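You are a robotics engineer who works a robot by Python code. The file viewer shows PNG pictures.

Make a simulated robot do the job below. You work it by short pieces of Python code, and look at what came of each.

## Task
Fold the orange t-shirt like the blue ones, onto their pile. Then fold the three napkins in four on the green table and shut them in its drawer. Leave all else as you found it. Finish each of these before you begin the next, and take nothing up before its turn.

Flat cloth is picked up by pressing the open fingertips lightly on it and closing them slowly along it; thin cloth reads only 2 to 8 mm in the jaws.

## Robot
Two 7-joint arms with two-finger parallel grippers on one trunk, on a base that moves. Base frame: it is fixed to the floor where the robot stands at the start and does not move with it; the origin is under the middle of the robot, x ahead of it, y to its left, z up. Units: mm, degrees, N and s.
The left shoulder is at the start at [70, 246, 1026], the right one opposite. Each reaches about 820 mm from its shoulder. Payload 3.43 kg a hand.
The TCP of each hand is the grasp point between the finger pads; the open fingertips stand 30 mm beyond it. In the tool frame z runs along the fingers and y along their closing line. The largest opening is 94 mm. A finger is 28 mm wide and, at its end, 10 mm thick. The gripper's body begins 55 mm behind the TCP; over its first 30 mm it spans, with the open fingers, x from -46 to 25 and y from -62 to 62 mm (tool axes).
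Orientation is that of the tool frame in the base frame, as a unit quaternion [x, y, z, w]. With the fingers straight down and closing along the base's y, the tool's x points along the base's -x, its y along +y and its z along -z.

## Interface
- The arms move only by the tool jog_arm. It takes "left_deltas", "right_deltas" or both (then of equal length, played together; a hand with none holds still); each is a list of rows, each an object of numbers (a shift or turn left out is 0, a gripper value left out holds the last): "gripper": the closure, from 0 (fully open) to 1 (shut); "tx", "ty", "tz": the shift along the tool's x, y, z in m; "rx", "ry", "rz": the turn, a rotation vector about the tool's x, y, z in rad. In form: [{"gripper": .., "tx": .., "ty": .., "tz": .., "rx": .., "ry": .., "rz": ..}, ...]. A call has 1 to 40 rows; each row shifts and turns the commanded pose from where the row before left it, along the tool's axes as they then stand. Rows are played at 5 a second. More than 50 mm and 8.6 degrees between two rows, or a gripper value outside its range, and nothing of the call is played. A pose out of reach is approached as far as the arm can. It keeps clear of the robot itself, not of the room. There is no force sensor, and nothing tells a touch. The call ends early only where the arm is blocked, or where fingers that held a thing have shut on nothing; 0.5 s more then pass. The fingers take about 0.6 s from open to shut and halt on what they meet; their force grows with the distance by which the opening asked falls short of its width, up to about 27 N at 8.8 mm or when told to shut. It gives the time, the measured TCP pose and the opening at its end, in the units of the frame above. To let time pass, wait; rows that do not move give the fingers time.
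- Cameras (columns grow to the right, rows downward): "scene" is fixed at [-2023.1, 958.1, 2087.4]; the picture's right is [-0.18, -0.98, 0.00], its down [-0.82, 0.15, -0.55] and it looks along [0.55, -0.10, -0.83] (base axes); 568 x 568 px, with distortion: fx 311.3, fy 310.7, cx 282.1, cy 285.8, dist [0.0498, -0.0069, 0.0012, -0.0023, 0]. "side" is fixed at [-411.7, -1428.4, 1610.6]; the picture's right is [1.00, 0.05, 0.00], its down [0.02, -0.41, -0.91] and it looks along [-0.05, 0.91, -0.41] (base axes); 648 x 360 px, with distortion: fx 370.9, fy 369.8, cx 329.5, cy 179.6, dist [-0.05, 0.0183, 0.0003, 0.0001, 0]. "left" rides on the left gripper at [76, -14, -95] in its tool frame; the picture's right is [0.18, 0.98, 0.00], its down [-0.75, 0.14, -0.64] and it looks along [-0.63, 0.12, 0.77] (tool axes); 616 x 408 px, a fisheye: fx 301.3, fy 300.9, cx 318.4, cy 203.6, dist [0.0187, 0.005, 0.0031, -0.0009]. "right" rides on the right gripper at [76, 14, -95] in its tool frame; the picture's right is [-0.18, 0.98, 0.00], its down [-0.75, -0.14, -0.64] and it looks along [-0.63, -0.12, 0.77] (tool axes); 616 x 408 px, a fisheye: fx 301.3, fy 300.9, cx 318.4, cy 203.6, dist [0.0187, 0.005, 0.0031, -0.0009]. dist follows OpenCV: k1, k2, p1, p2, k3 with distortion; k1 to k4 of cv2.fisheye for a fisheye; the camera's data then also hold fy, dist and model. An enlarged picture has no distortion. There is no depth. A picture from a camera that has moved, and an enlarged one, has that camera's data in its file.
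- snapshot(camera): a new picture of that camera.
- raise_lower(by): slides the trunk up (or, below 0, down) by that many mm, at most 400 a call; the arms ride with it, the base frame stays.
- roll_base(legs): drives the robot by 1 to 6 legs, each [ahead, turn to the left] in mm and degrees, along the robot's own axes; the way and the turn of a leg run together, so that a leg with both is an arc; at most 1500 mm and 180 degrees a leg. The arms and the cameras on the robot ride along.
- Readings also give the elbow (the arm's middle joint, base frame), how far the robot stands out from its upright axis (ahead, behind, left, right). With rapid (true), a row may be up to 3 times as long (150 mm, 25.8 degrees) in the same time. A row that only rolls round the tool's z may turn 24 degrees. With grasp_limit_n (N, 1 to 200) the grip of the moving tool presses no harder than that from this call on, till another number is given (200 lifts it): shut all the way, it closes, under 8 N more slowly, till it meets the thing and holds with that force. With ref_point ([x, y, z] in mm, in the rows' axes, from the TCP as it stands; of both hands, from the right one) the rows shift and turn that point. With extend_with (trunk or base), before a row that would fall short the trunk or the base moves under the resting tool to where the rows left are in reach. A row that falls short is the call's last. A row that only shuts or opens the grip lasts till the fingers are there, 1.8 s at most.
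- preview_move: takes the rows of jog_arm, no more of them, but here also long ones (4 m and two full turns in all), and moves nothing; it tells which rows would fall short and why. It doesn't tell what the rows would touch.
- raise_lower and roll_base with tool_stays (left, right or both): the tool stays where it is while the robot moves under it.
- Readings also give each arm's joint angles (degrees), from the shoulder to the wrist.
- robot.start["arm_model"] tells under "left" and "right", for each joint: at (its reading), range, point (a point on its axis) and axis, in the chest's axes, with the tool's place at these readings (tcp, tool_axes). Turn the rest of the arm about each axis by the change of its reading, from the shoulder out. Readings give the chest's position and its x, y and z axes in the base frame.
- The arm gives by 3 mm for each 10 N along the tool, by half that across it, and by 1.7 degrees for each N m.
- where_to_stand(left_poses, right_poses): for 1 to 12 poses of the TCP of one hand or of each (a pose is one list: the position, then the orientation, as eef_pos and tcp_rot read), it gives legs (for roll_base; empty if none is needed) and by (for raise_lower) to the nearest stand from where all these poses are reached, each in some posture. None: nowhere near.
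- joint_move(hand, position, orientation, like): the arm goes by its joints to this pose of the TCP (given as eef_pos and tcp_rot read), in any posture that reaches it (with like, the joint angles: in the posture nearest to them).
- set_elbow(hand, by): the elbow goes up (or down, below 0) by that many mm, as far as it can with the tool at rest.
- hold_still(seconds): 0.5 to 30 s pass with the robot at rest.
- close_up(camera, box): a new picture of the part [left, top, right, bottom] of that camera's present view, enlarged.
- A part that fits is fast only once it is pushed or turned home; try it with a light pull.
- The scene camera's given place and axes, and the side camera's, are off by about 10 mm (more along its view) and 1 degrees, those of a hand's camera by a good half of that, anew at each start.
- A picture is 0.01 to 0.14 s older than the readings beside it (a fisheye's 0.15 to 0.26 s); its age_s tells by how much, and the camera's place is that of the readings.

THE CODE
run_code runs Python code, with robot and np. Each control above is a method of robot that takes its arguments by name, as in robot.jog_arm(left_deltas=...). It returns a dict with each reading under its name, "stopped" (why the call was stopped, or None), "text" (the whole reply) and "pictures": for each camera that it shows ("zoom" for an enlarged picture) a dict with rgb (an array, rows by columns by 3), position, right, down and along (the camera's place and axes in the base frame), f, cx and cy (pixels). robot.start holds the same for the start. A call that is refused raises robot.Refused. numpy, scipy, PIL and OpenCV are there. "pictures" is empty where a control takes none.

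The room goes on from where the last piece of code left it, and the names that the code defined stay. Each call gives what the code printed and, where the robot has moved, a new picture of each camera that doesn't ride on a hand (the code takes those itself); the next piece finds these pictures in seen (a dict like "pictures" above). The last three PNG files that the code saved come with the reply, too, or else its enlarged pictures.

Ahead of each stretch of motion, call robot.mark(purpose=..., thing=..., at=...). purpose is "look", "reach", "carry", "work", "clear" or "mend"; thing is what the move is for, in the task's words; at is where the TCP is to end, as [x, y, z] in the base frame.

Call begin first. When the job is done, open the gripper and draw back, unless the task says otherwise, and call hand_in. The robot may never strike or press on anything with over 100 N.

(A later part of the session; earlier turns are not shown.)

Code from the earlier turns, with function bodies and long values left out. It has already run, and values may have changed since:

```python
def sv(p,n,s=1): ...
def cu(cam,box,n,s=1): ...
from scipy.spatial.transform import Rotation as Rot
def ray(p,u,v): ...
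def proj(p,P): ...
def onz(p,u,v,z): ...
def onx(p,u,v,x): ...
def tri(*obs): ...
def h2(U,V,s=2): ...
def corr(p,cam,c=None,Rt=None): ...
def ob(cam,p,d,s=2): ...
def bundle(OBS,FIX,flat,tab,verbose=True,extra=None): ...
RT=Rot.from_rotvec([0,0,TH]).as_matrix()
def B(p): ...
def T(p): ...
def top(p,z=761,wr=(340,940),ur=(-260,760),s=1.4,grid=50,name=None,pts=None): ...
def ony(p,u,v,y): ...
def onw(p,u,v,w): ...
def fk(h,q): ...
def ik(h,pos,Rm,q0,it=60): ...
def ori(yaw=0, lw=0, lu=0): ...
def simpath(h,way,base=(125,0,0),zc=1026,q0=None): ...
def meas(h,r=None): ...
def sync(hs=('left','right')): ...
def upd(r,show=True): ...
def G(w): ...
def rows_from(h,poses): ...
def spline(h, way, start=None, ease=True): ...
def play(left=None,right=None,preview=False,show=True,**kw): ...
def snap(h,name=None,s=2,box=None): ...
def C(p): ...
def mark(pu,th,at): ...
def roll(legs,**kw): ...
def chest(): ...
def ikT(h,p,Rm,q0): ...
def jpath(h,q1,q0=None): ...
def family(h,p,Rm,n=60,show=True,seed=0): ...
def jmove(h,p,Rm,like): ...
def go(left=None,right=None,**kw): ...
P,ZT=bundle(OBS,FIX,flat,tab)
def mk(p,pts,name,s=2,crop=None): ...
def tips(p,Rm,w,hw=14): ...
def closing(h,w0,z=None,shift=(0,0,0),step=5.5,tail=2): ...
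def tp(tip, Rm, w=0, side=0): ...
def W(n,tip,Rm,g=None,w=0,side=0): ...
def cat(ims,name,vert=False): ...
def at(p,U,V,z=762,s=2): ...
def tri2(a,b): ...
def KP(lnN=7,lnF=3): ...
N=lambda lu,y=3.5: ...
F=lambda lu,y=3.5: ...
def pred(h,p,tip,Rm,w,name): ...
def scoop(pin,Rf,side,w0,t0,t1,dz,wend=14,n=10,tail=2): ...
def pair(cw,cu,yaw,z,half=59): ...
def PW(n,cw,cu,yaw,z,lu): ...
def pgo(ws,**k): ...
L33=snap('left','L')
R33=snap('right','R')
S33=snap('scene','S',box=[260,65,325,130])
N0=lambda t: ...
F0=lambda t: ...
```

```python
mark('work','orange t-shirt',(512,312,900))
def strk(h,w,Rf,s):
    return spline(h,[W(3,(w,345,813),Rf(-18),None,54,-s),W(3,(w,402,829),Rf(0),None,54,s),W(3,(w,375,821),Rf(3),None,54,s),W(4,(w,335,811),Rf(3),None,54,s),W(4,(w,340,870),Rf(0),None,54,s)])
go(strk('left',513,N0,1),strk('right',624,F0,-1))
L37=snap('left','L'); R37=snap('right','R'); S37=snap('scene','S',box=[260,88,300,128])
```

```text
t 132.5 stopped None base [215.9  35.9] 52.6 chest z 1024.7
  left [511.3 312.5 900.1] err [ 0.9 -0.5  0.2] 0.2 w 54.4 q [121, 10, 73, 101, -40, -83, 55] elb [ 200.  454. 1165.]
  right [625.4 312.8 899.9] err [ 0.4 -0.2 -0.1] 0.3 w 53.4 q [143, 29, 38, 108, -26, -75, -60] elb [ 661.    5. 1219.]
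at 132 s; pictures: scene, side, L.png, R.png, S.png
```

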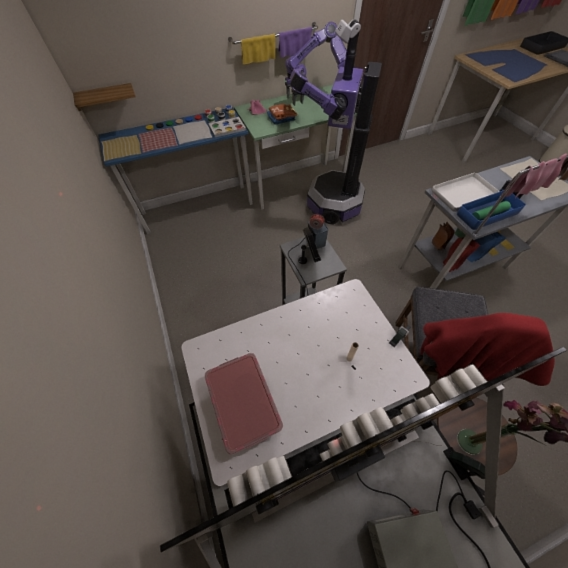

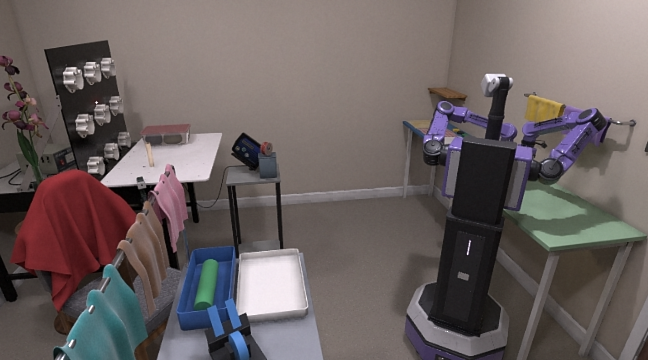

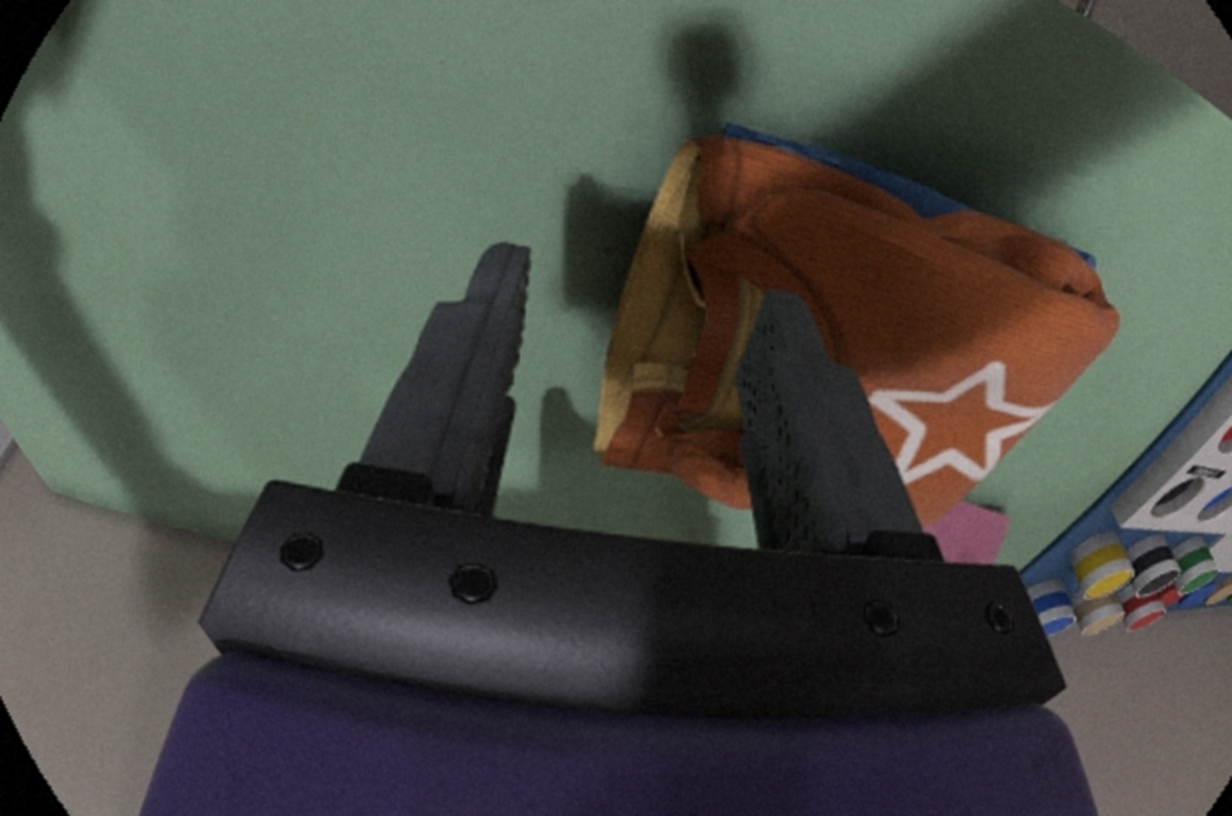

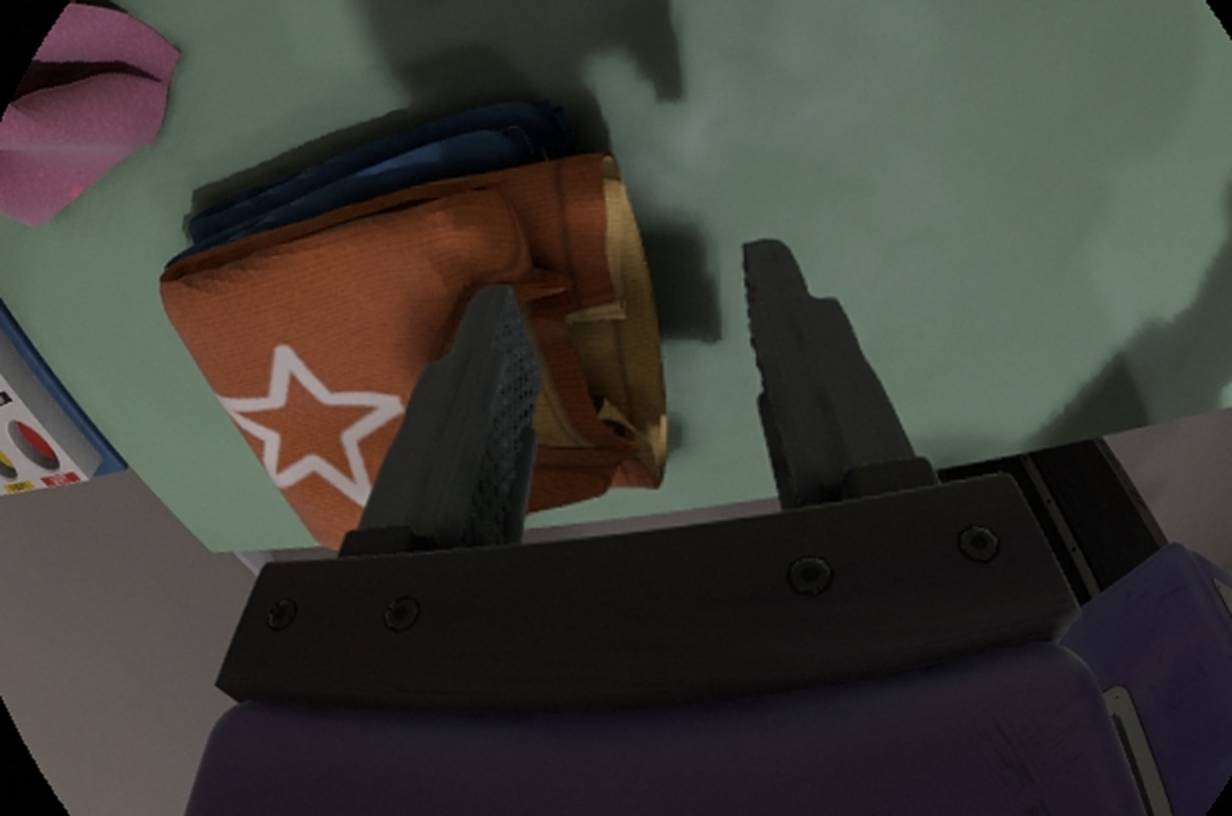

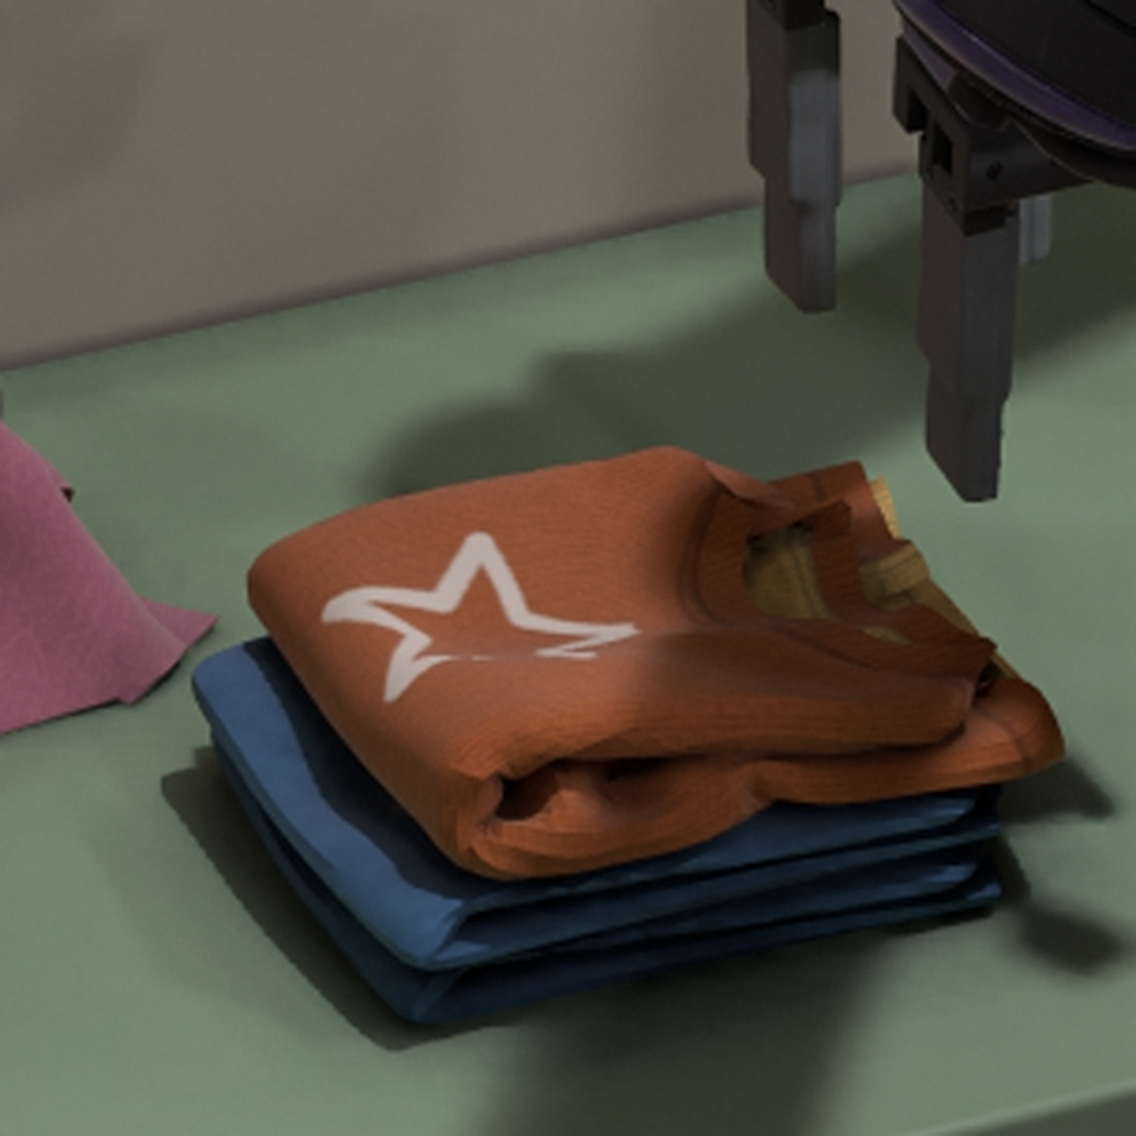

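```python
for n,a,b in [('star top',(870,397),(402,404)),('star near',(1000,362),(368,502)),('star far',(908,480),(284,346)),('star low near',(1047,410),(282,483)),('star low far',(982,476),(220,400)),('hem far',(602,465),(612,155)),('hem near',(695,142),(660,488)),('collar near',(687,255),(630,445)),('collar far',(660,432),(571,287))]:
    print(n,tri2((L37,*a),(R37,*b)))
kw2=dict(wr=(440,720),ur=(270,570),s=2.5,grid=20)
cat([top(C(L37),z=812,**kw2),top(C(R37),z=812,**kw2)],'t')
a=snap('left','L',box=[270,30,600,290]); b=snap('right','R',box=[40,20,360,290])
```

```text
star top (array([569. , 417.2, 820.2]), [0.9, 0.9])
star near (array([529.1, 451. , 835. ]), [0.9, 0.9])
star far (array([608.7, 454.7, 824.4]), [1.9, 1.9])
star low near (array([546.6, 491.2, 834.4]), [0.4, 0.4])
star low far (array([596.5, 492.8, 830.3]), [2.0, 2.0])
hem far (array([644.5, 317.3, 808.7]), [1.8, 1.8])
hem near (array([488.5, 324.7, 811.4]), [1.3, 1.3])
collar near (array([525.3, 331.2, 816.7]), [1.8, 1.8])
collar far (array([605.8, 337.7, 819.7]), [0.3, 0.3])
at 132 s; pictures: t.png, L.png, R.png
```

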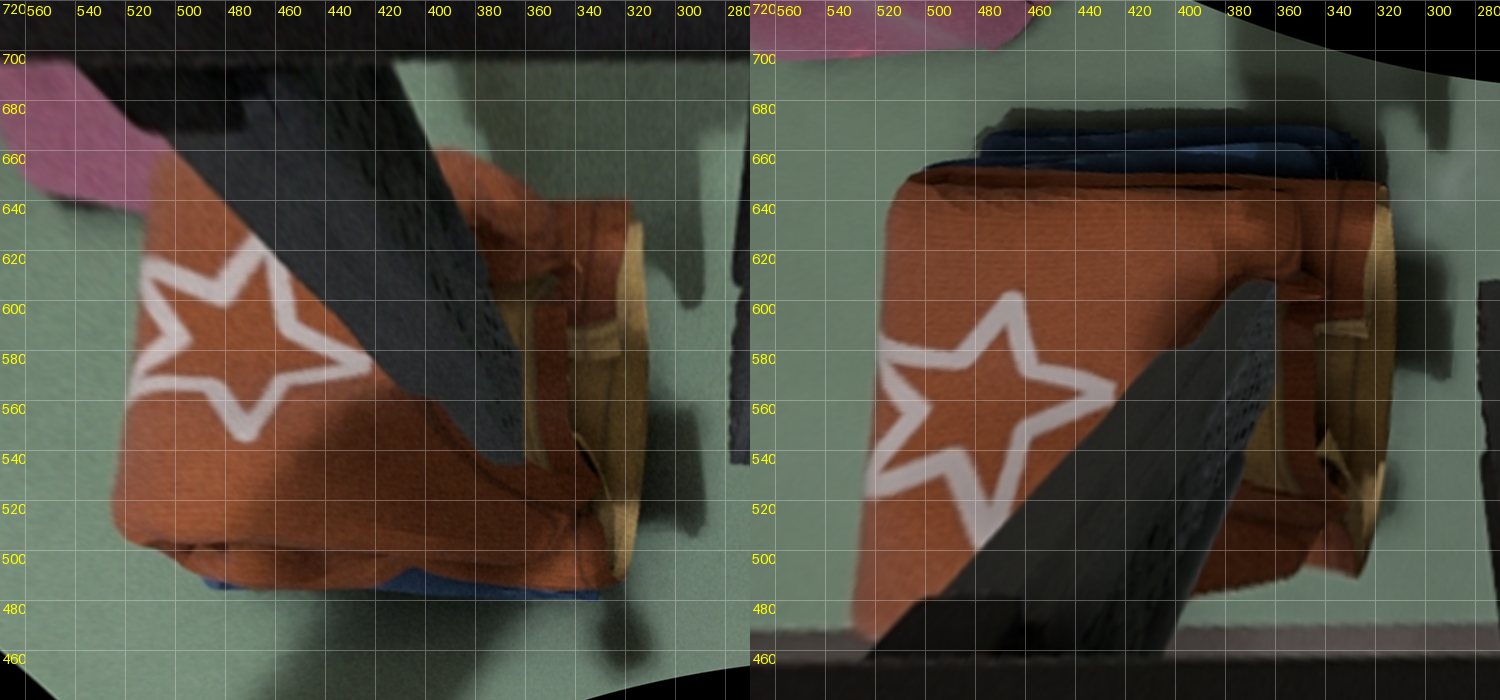

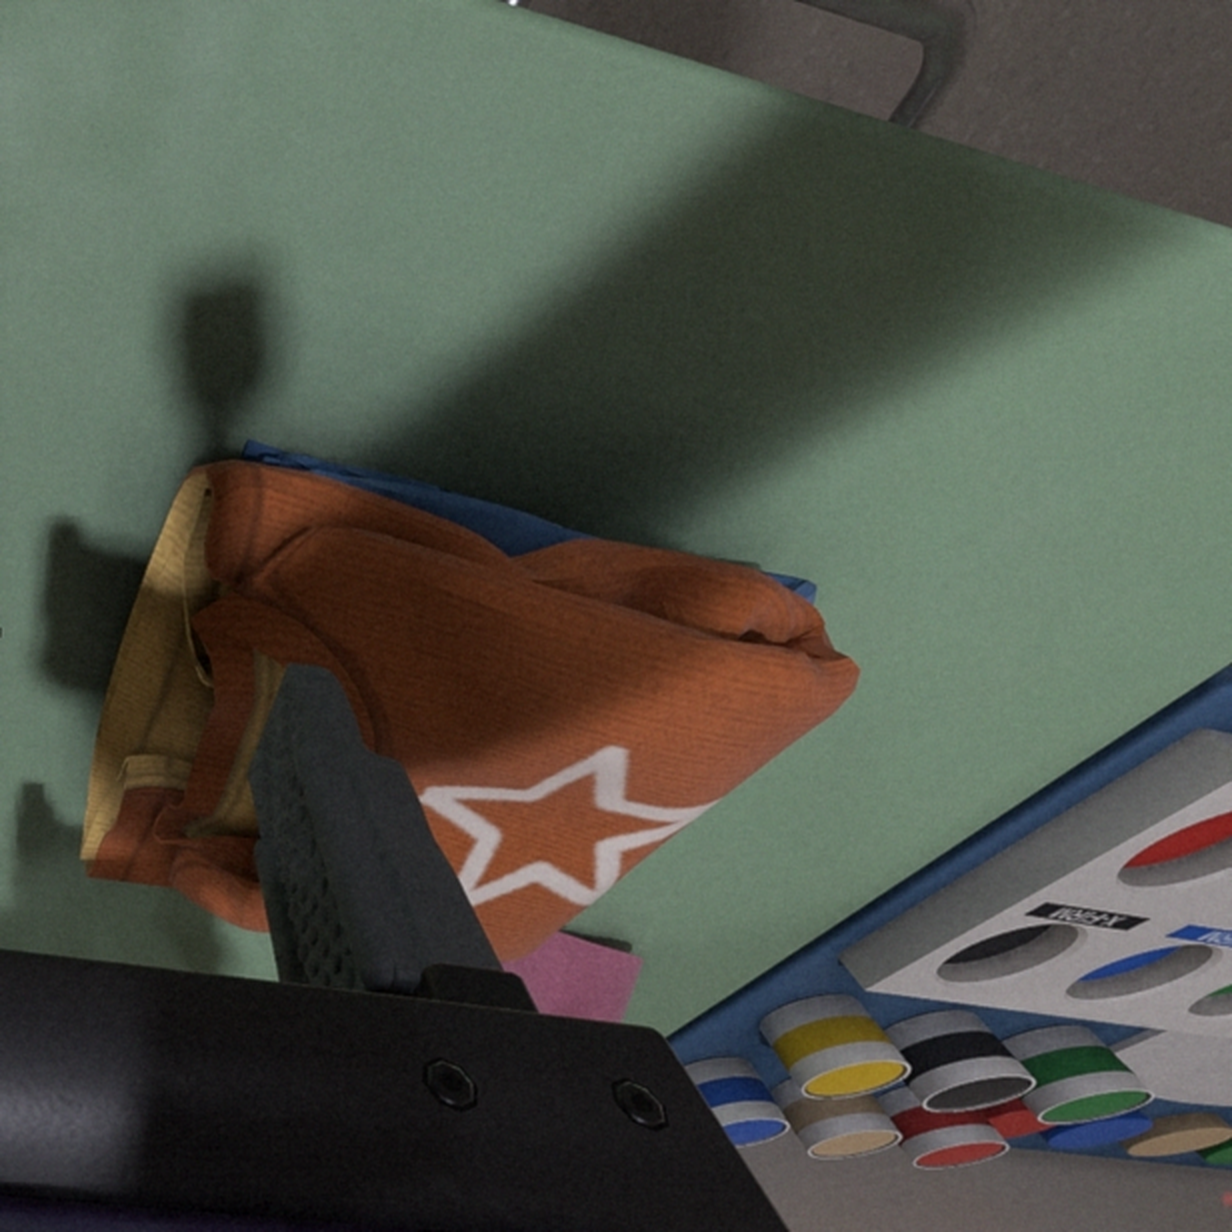

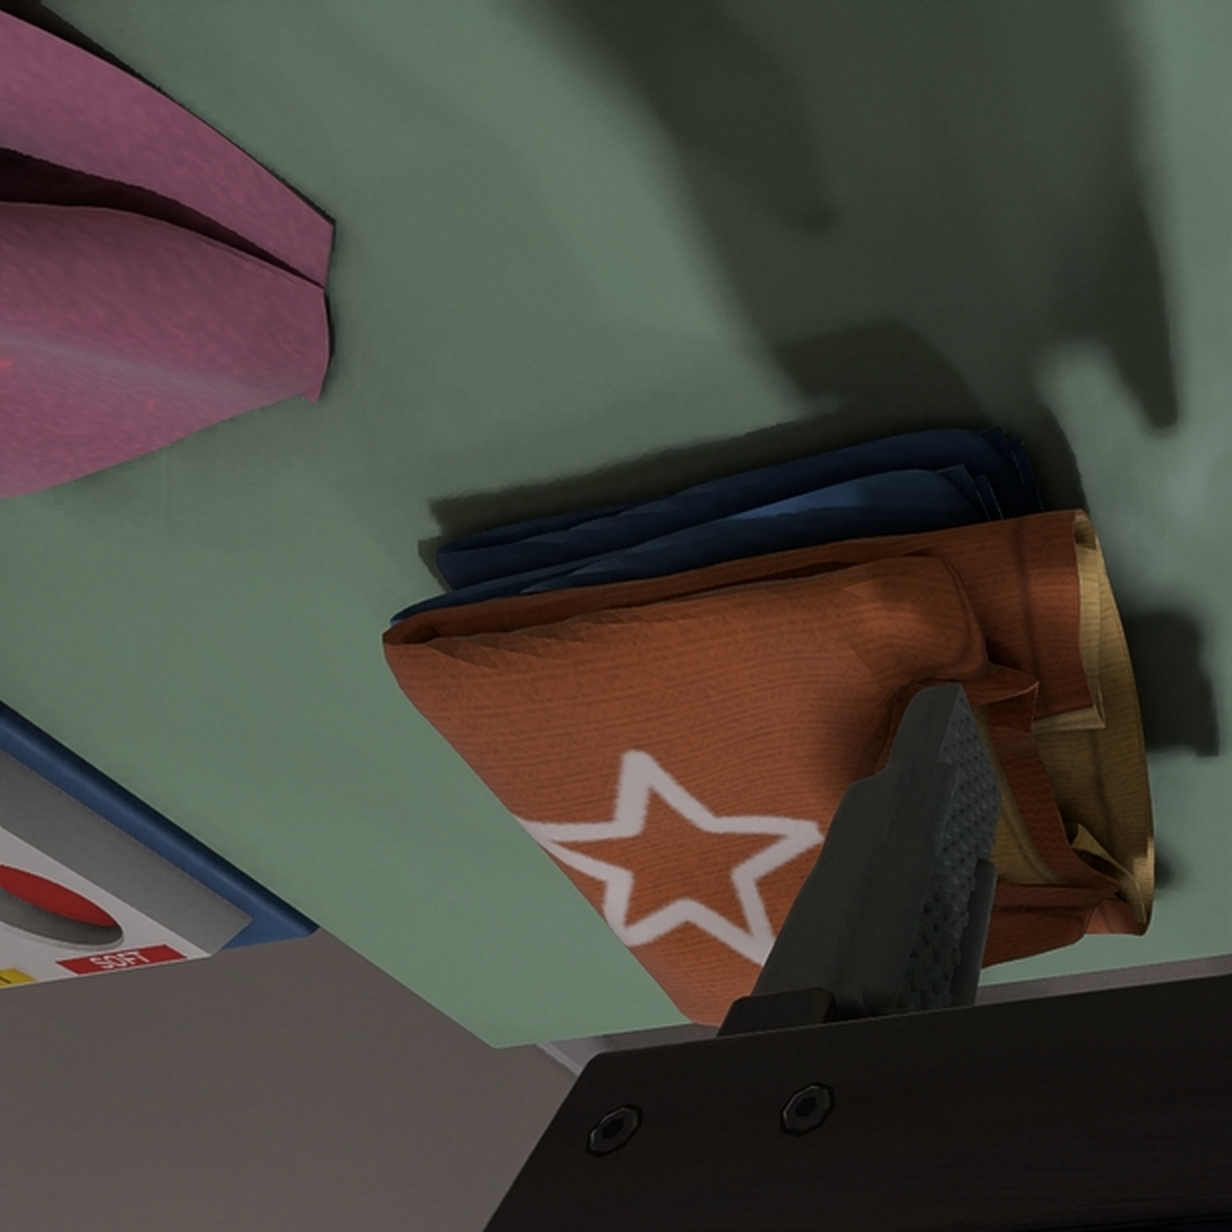

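```python
mark('work','orange t-shirt',(513,441,842))
def pat(h,w,Rf): return spline(h,[W(4,(w,430,862),Rf(0),G(88)),W(3,(w,441,825),Rf(0)),W(2,(w,441,809),Rf(0))])
go(pat('left',514,N0),pat('right',627,F0))
mark('clear','orange t-shirt',(513,441,930))
go(spline('left',[W(4,(514,441,900),N0(0))]),spline('right',[W(4,(627,441,900),F0(0))]))
L38=snap('left','L'); R38=snap('right','R'); S38=snap('scene','S',box=[260,88,300,128])
```

```text
t 134.8 stopped None base [215.9  35.9] 52.6 chest z 1023.8
  left [511.7 440.8 841.3] err [ 0.3 -0.2  2.4] 0.3 w 87.4 q [110, 18, 67, 92, -48, -82, 38] elb [ 174.  494. 1112.]
  right [627.2 440.8 841. ] err [-0.9 -0.2  2. ] 0.4 w 87.4 q [121, 10, 42, 75, -22, -76, -66] elb [ 633.  129. 1155.]
t 136.2 stopped None base [215.9  35.8] 52.6 chest z 1024.9
  left [512.  441.1 930.3] err [0.6 0.1 0.4] 0.1 w 87.7 q [118, 19, 72, 89, -37, -93, 40] elb [ 163.  483. 1148.]
  right [627.7 441.4 930.2] err [-0.3  0.4  0.2] 0.2 w 87.4 q [128, 11, 46, 72, -14, -89, -62] elb [ 626.  112. 1186.]
at 136 s; pictures: scene, side, L.png, R.png, S.png
```

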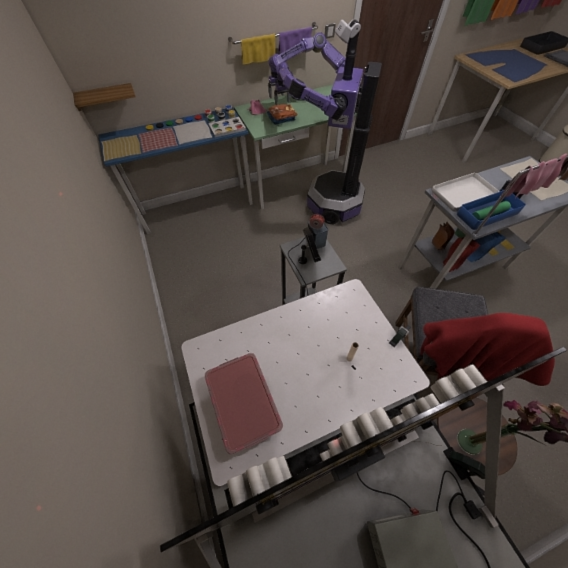

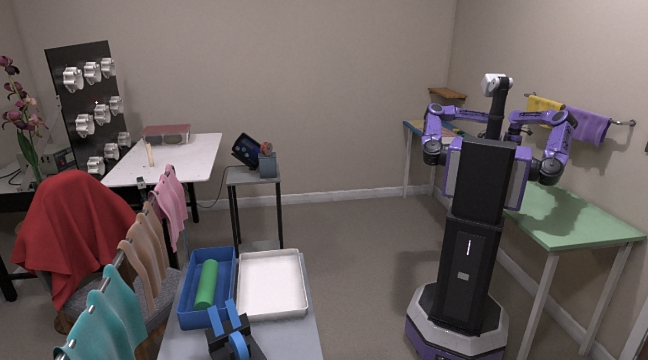

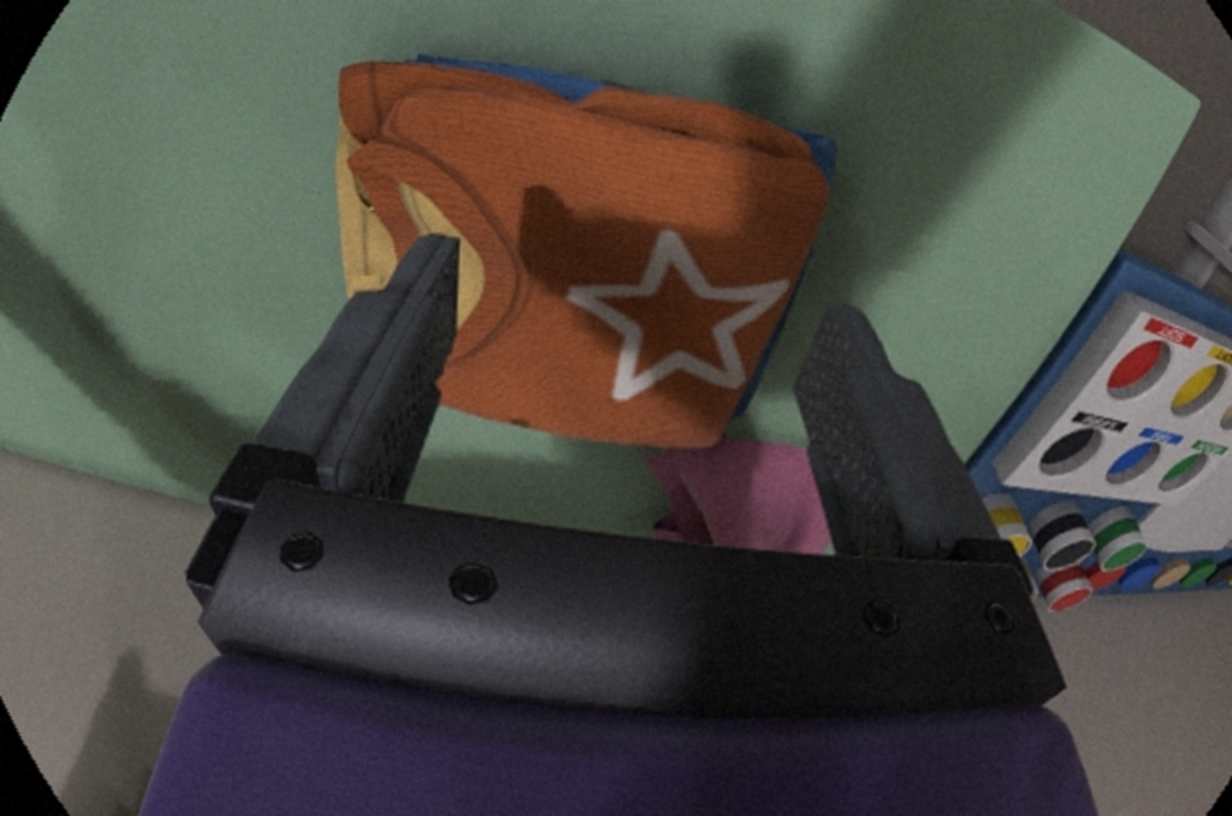

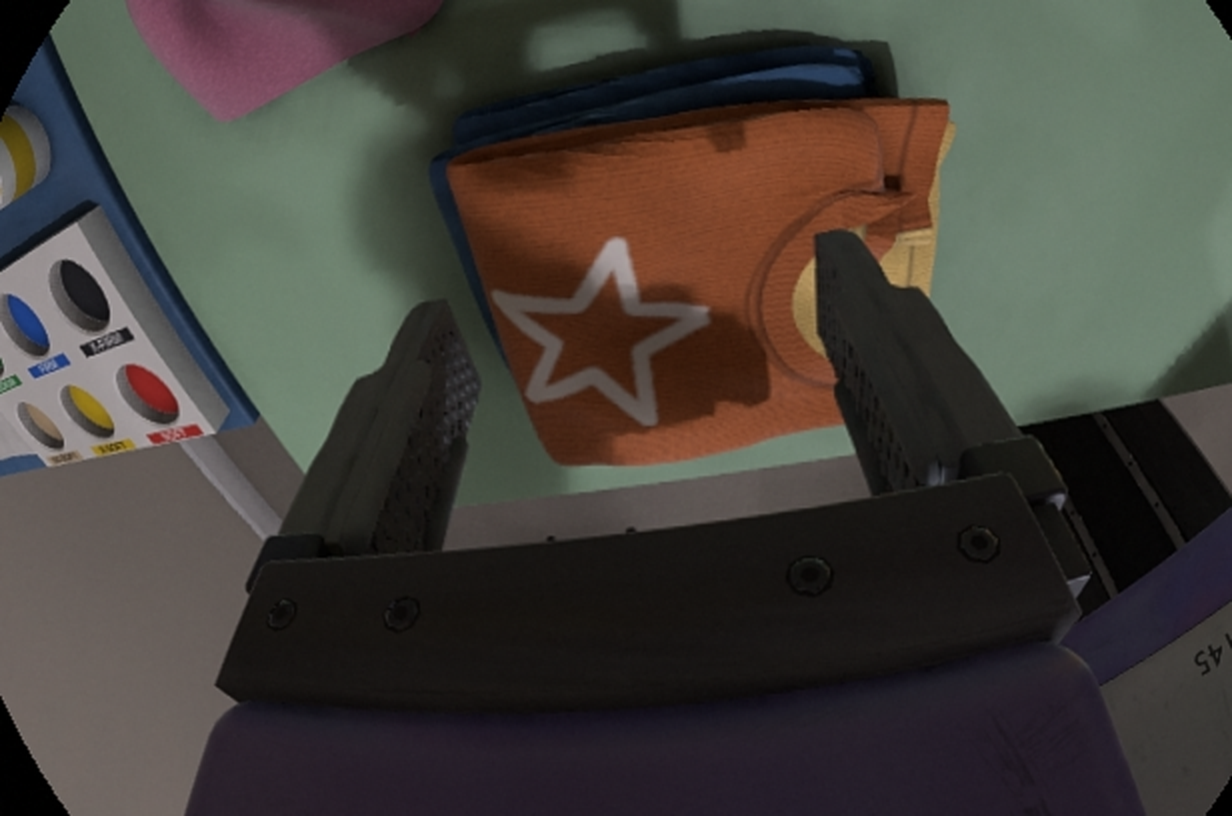

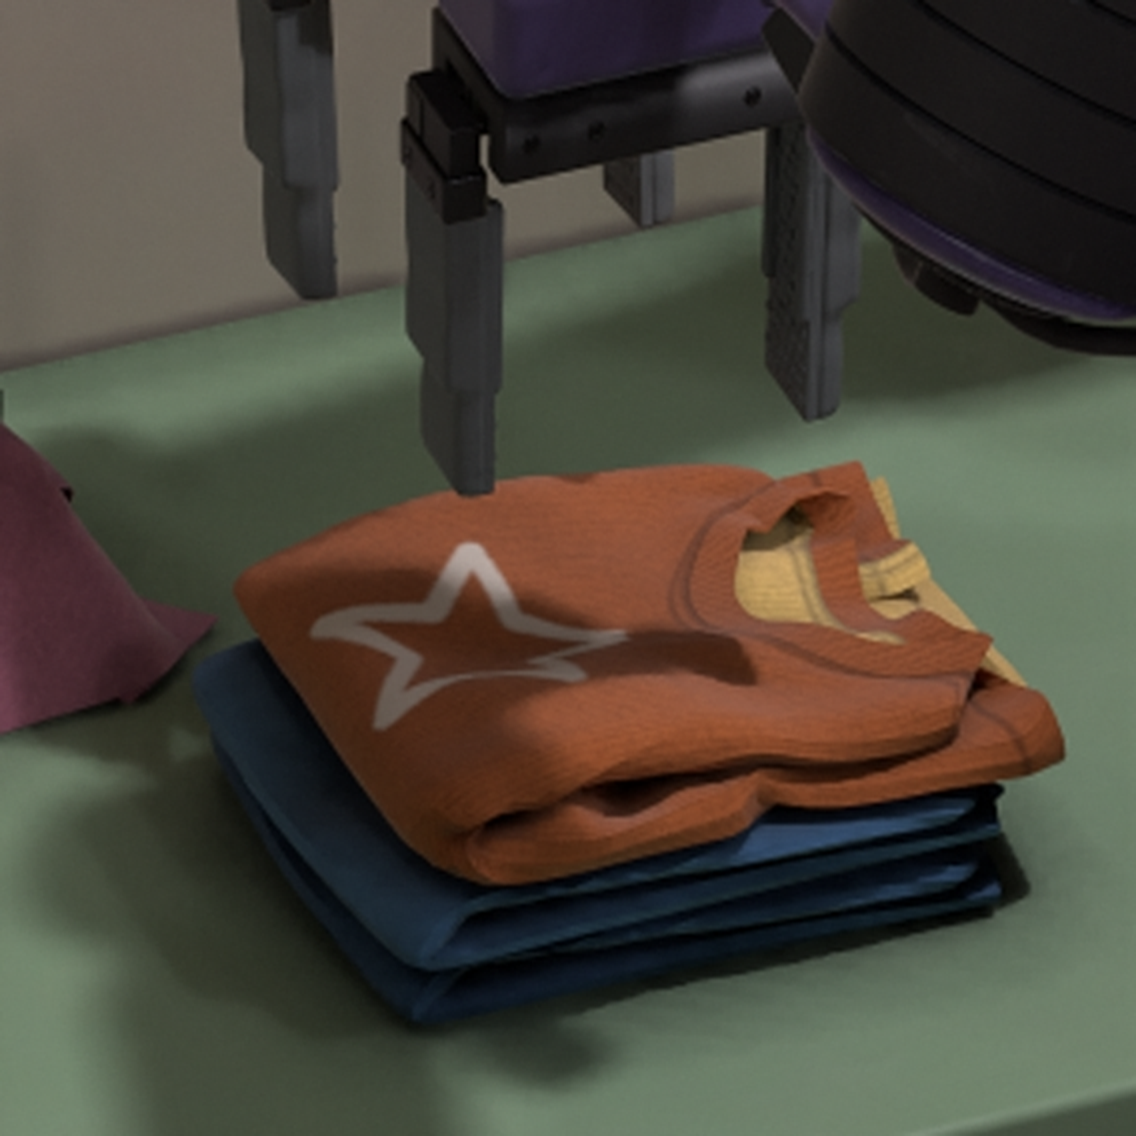

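```python
for n,a,b in [('star top',(568,297),(709,316)),('star near',(668,230),(654,424)),('star far',(619,399),(618,238)),('star low near',(788,283),(527,402)),('star low far',(741,388),(492,293))]:
    print(n,tri2((L38,*a),(R38,*b)))
Pk1=snap('right','R',box=[0,0,260,120]); Pk2=snap('scene','S',box=[245,95,270,120]); Pk3=snap('left','L',box=[300,190,440,290])
```

```text
star top (array([568.2, 421.3, 820.9]), [0.1, 0.1])
star near (array([524.9, 451.6, 833.6]), [0.0, 0.0])
star far (array([612.5, 449.5, 828. ]), [0.1, 0.1])
star low near (array([541.4, 504.2, 825.3]), [1.5, 1.5])
star low far (array([598.2, 502. , 824.8]), [0.8, 0.8])
at 136 s; pictures: R.png, S.png, L.png
```

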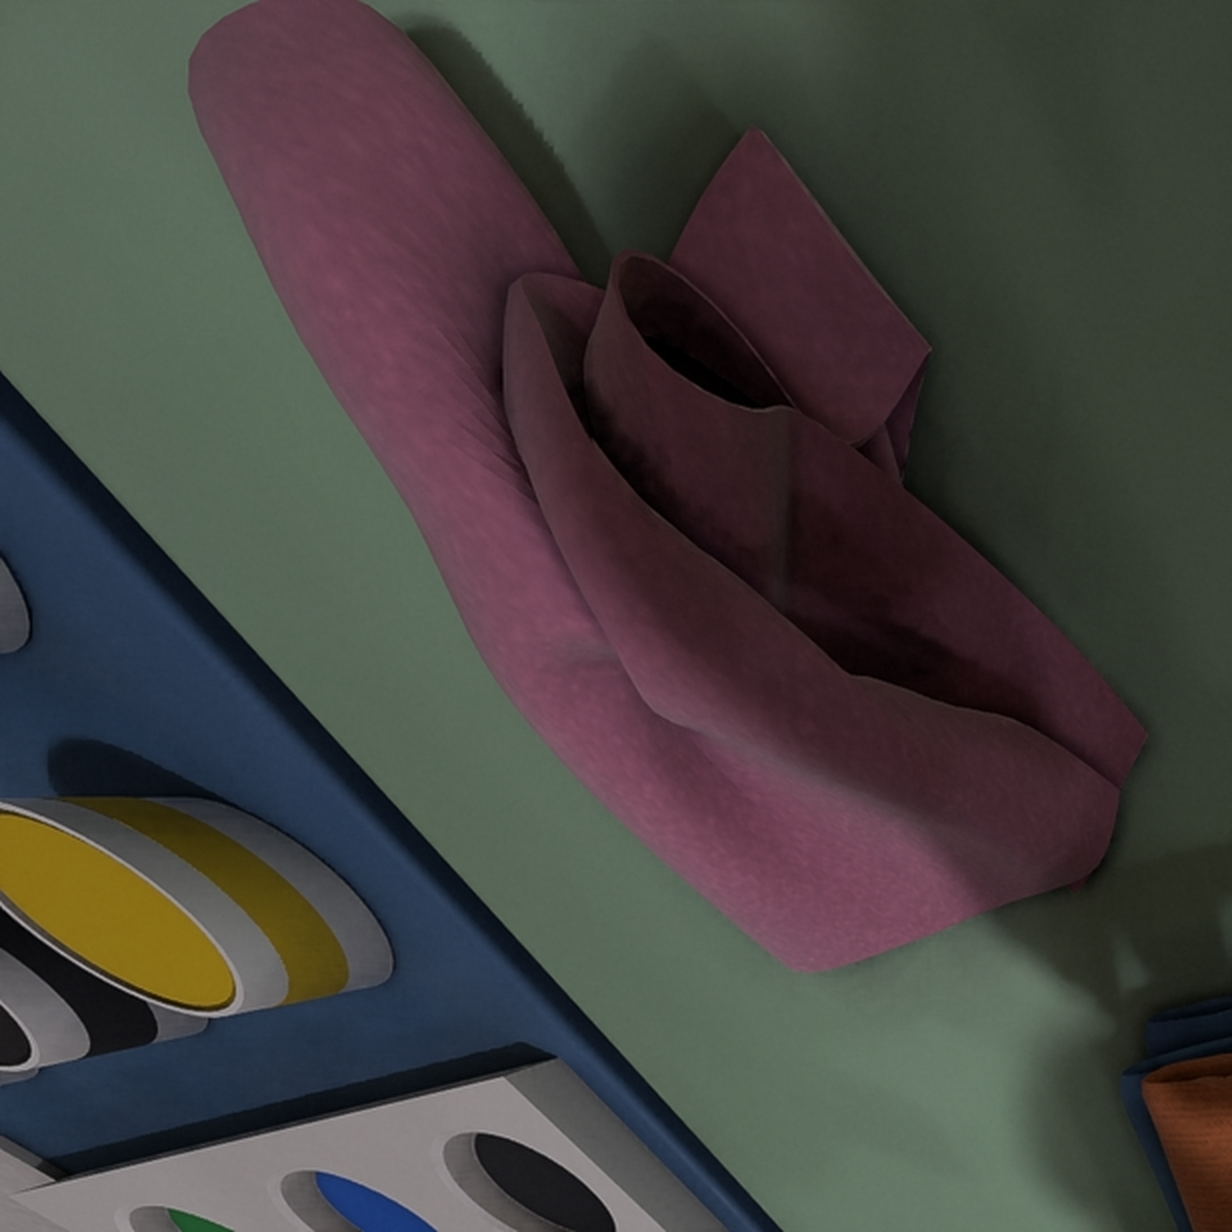

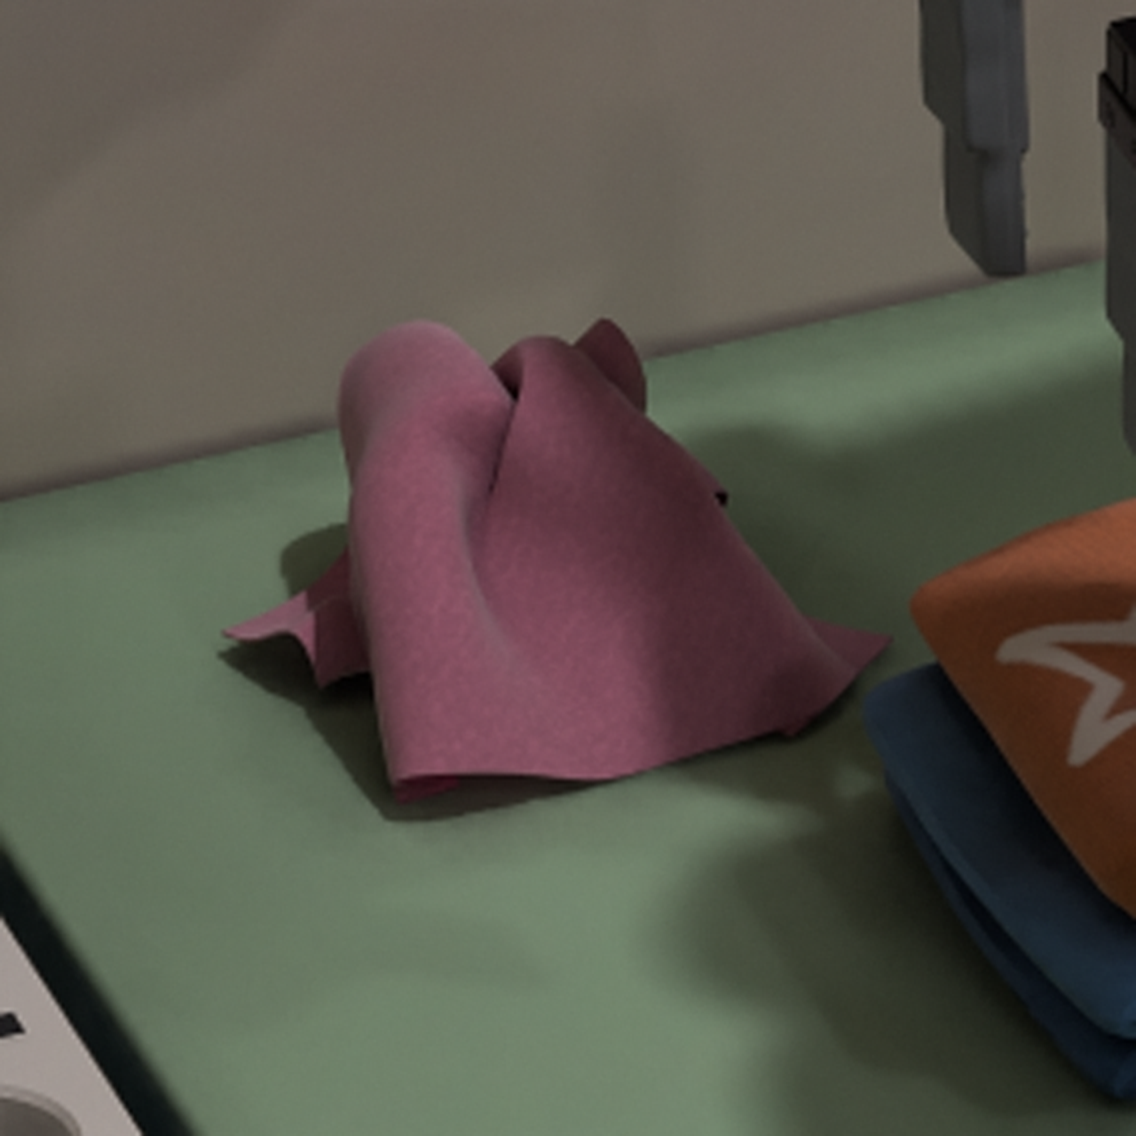

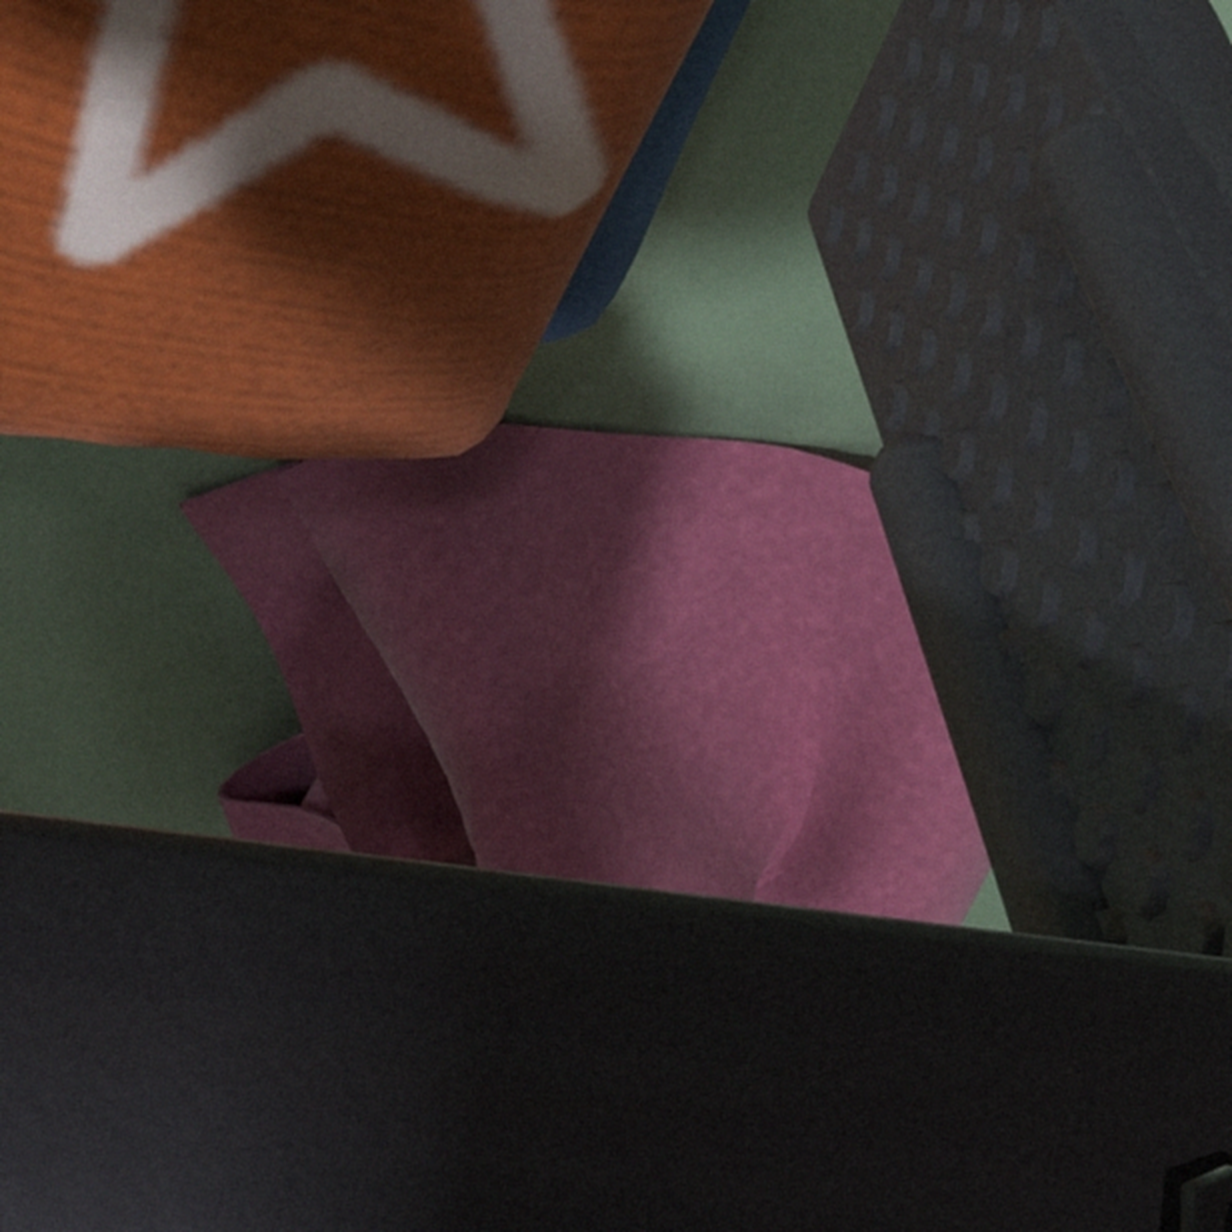

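```python
def tri3(*o):
    q,e=tri(*[(C(a[0]),*h2(*a[1:])) for a in o]); return T(q).round(1),e
print('corner R',tri3((Pk1,1147,737),(Pk2,893,638),(Pk3,181,503)),at(Pk1,1147,737,760))
print('small tip',tri3((Pk1,1078,889),(Pk2,795,736)),at(Pk1,1078,889,760))
print('fold back',tri3((Pk1,931,350),(Pk2,728,497),(Pk3,219,796)))
print('up tip',tri3((Pk1,755,128),(Pk2,603,319)))
print('K1',tri3((Pk1,810,970),(Pk2,398,780)))
top(C(Pk1),z=761,wr=(660,900),ur=(440,680),s=4,grid=20,name='t')
print(robot.where_to_stand(right_poses=[[*B((725,495,792)).tolist(),*Rot.from_matrix(RT@ori(20)).as_quat().tolist()]])['text'])
```

```text
corner R (array([726.2, 483. , 763.1]), [1.2, 0.7, 1.1]) [726.9 484.9 760. ]
small tip (array([696.8, 521.3, 761.3]), [0.6, 0.6]) [696.9 522.2 760. ]
fold back (array([790.5, 502.7, 773.2]), [1.1, 0.6, 1.0])
up tip (array([810. , 517.8, 806.6]), [9.3, 9.3])
K1 (array([695. , 623.3, 770.7]), [3.5, 3.5])
legs: [[150.0, 0.0]]
by: 0.0
at 136 s; pictures: scene, side, t.png
```

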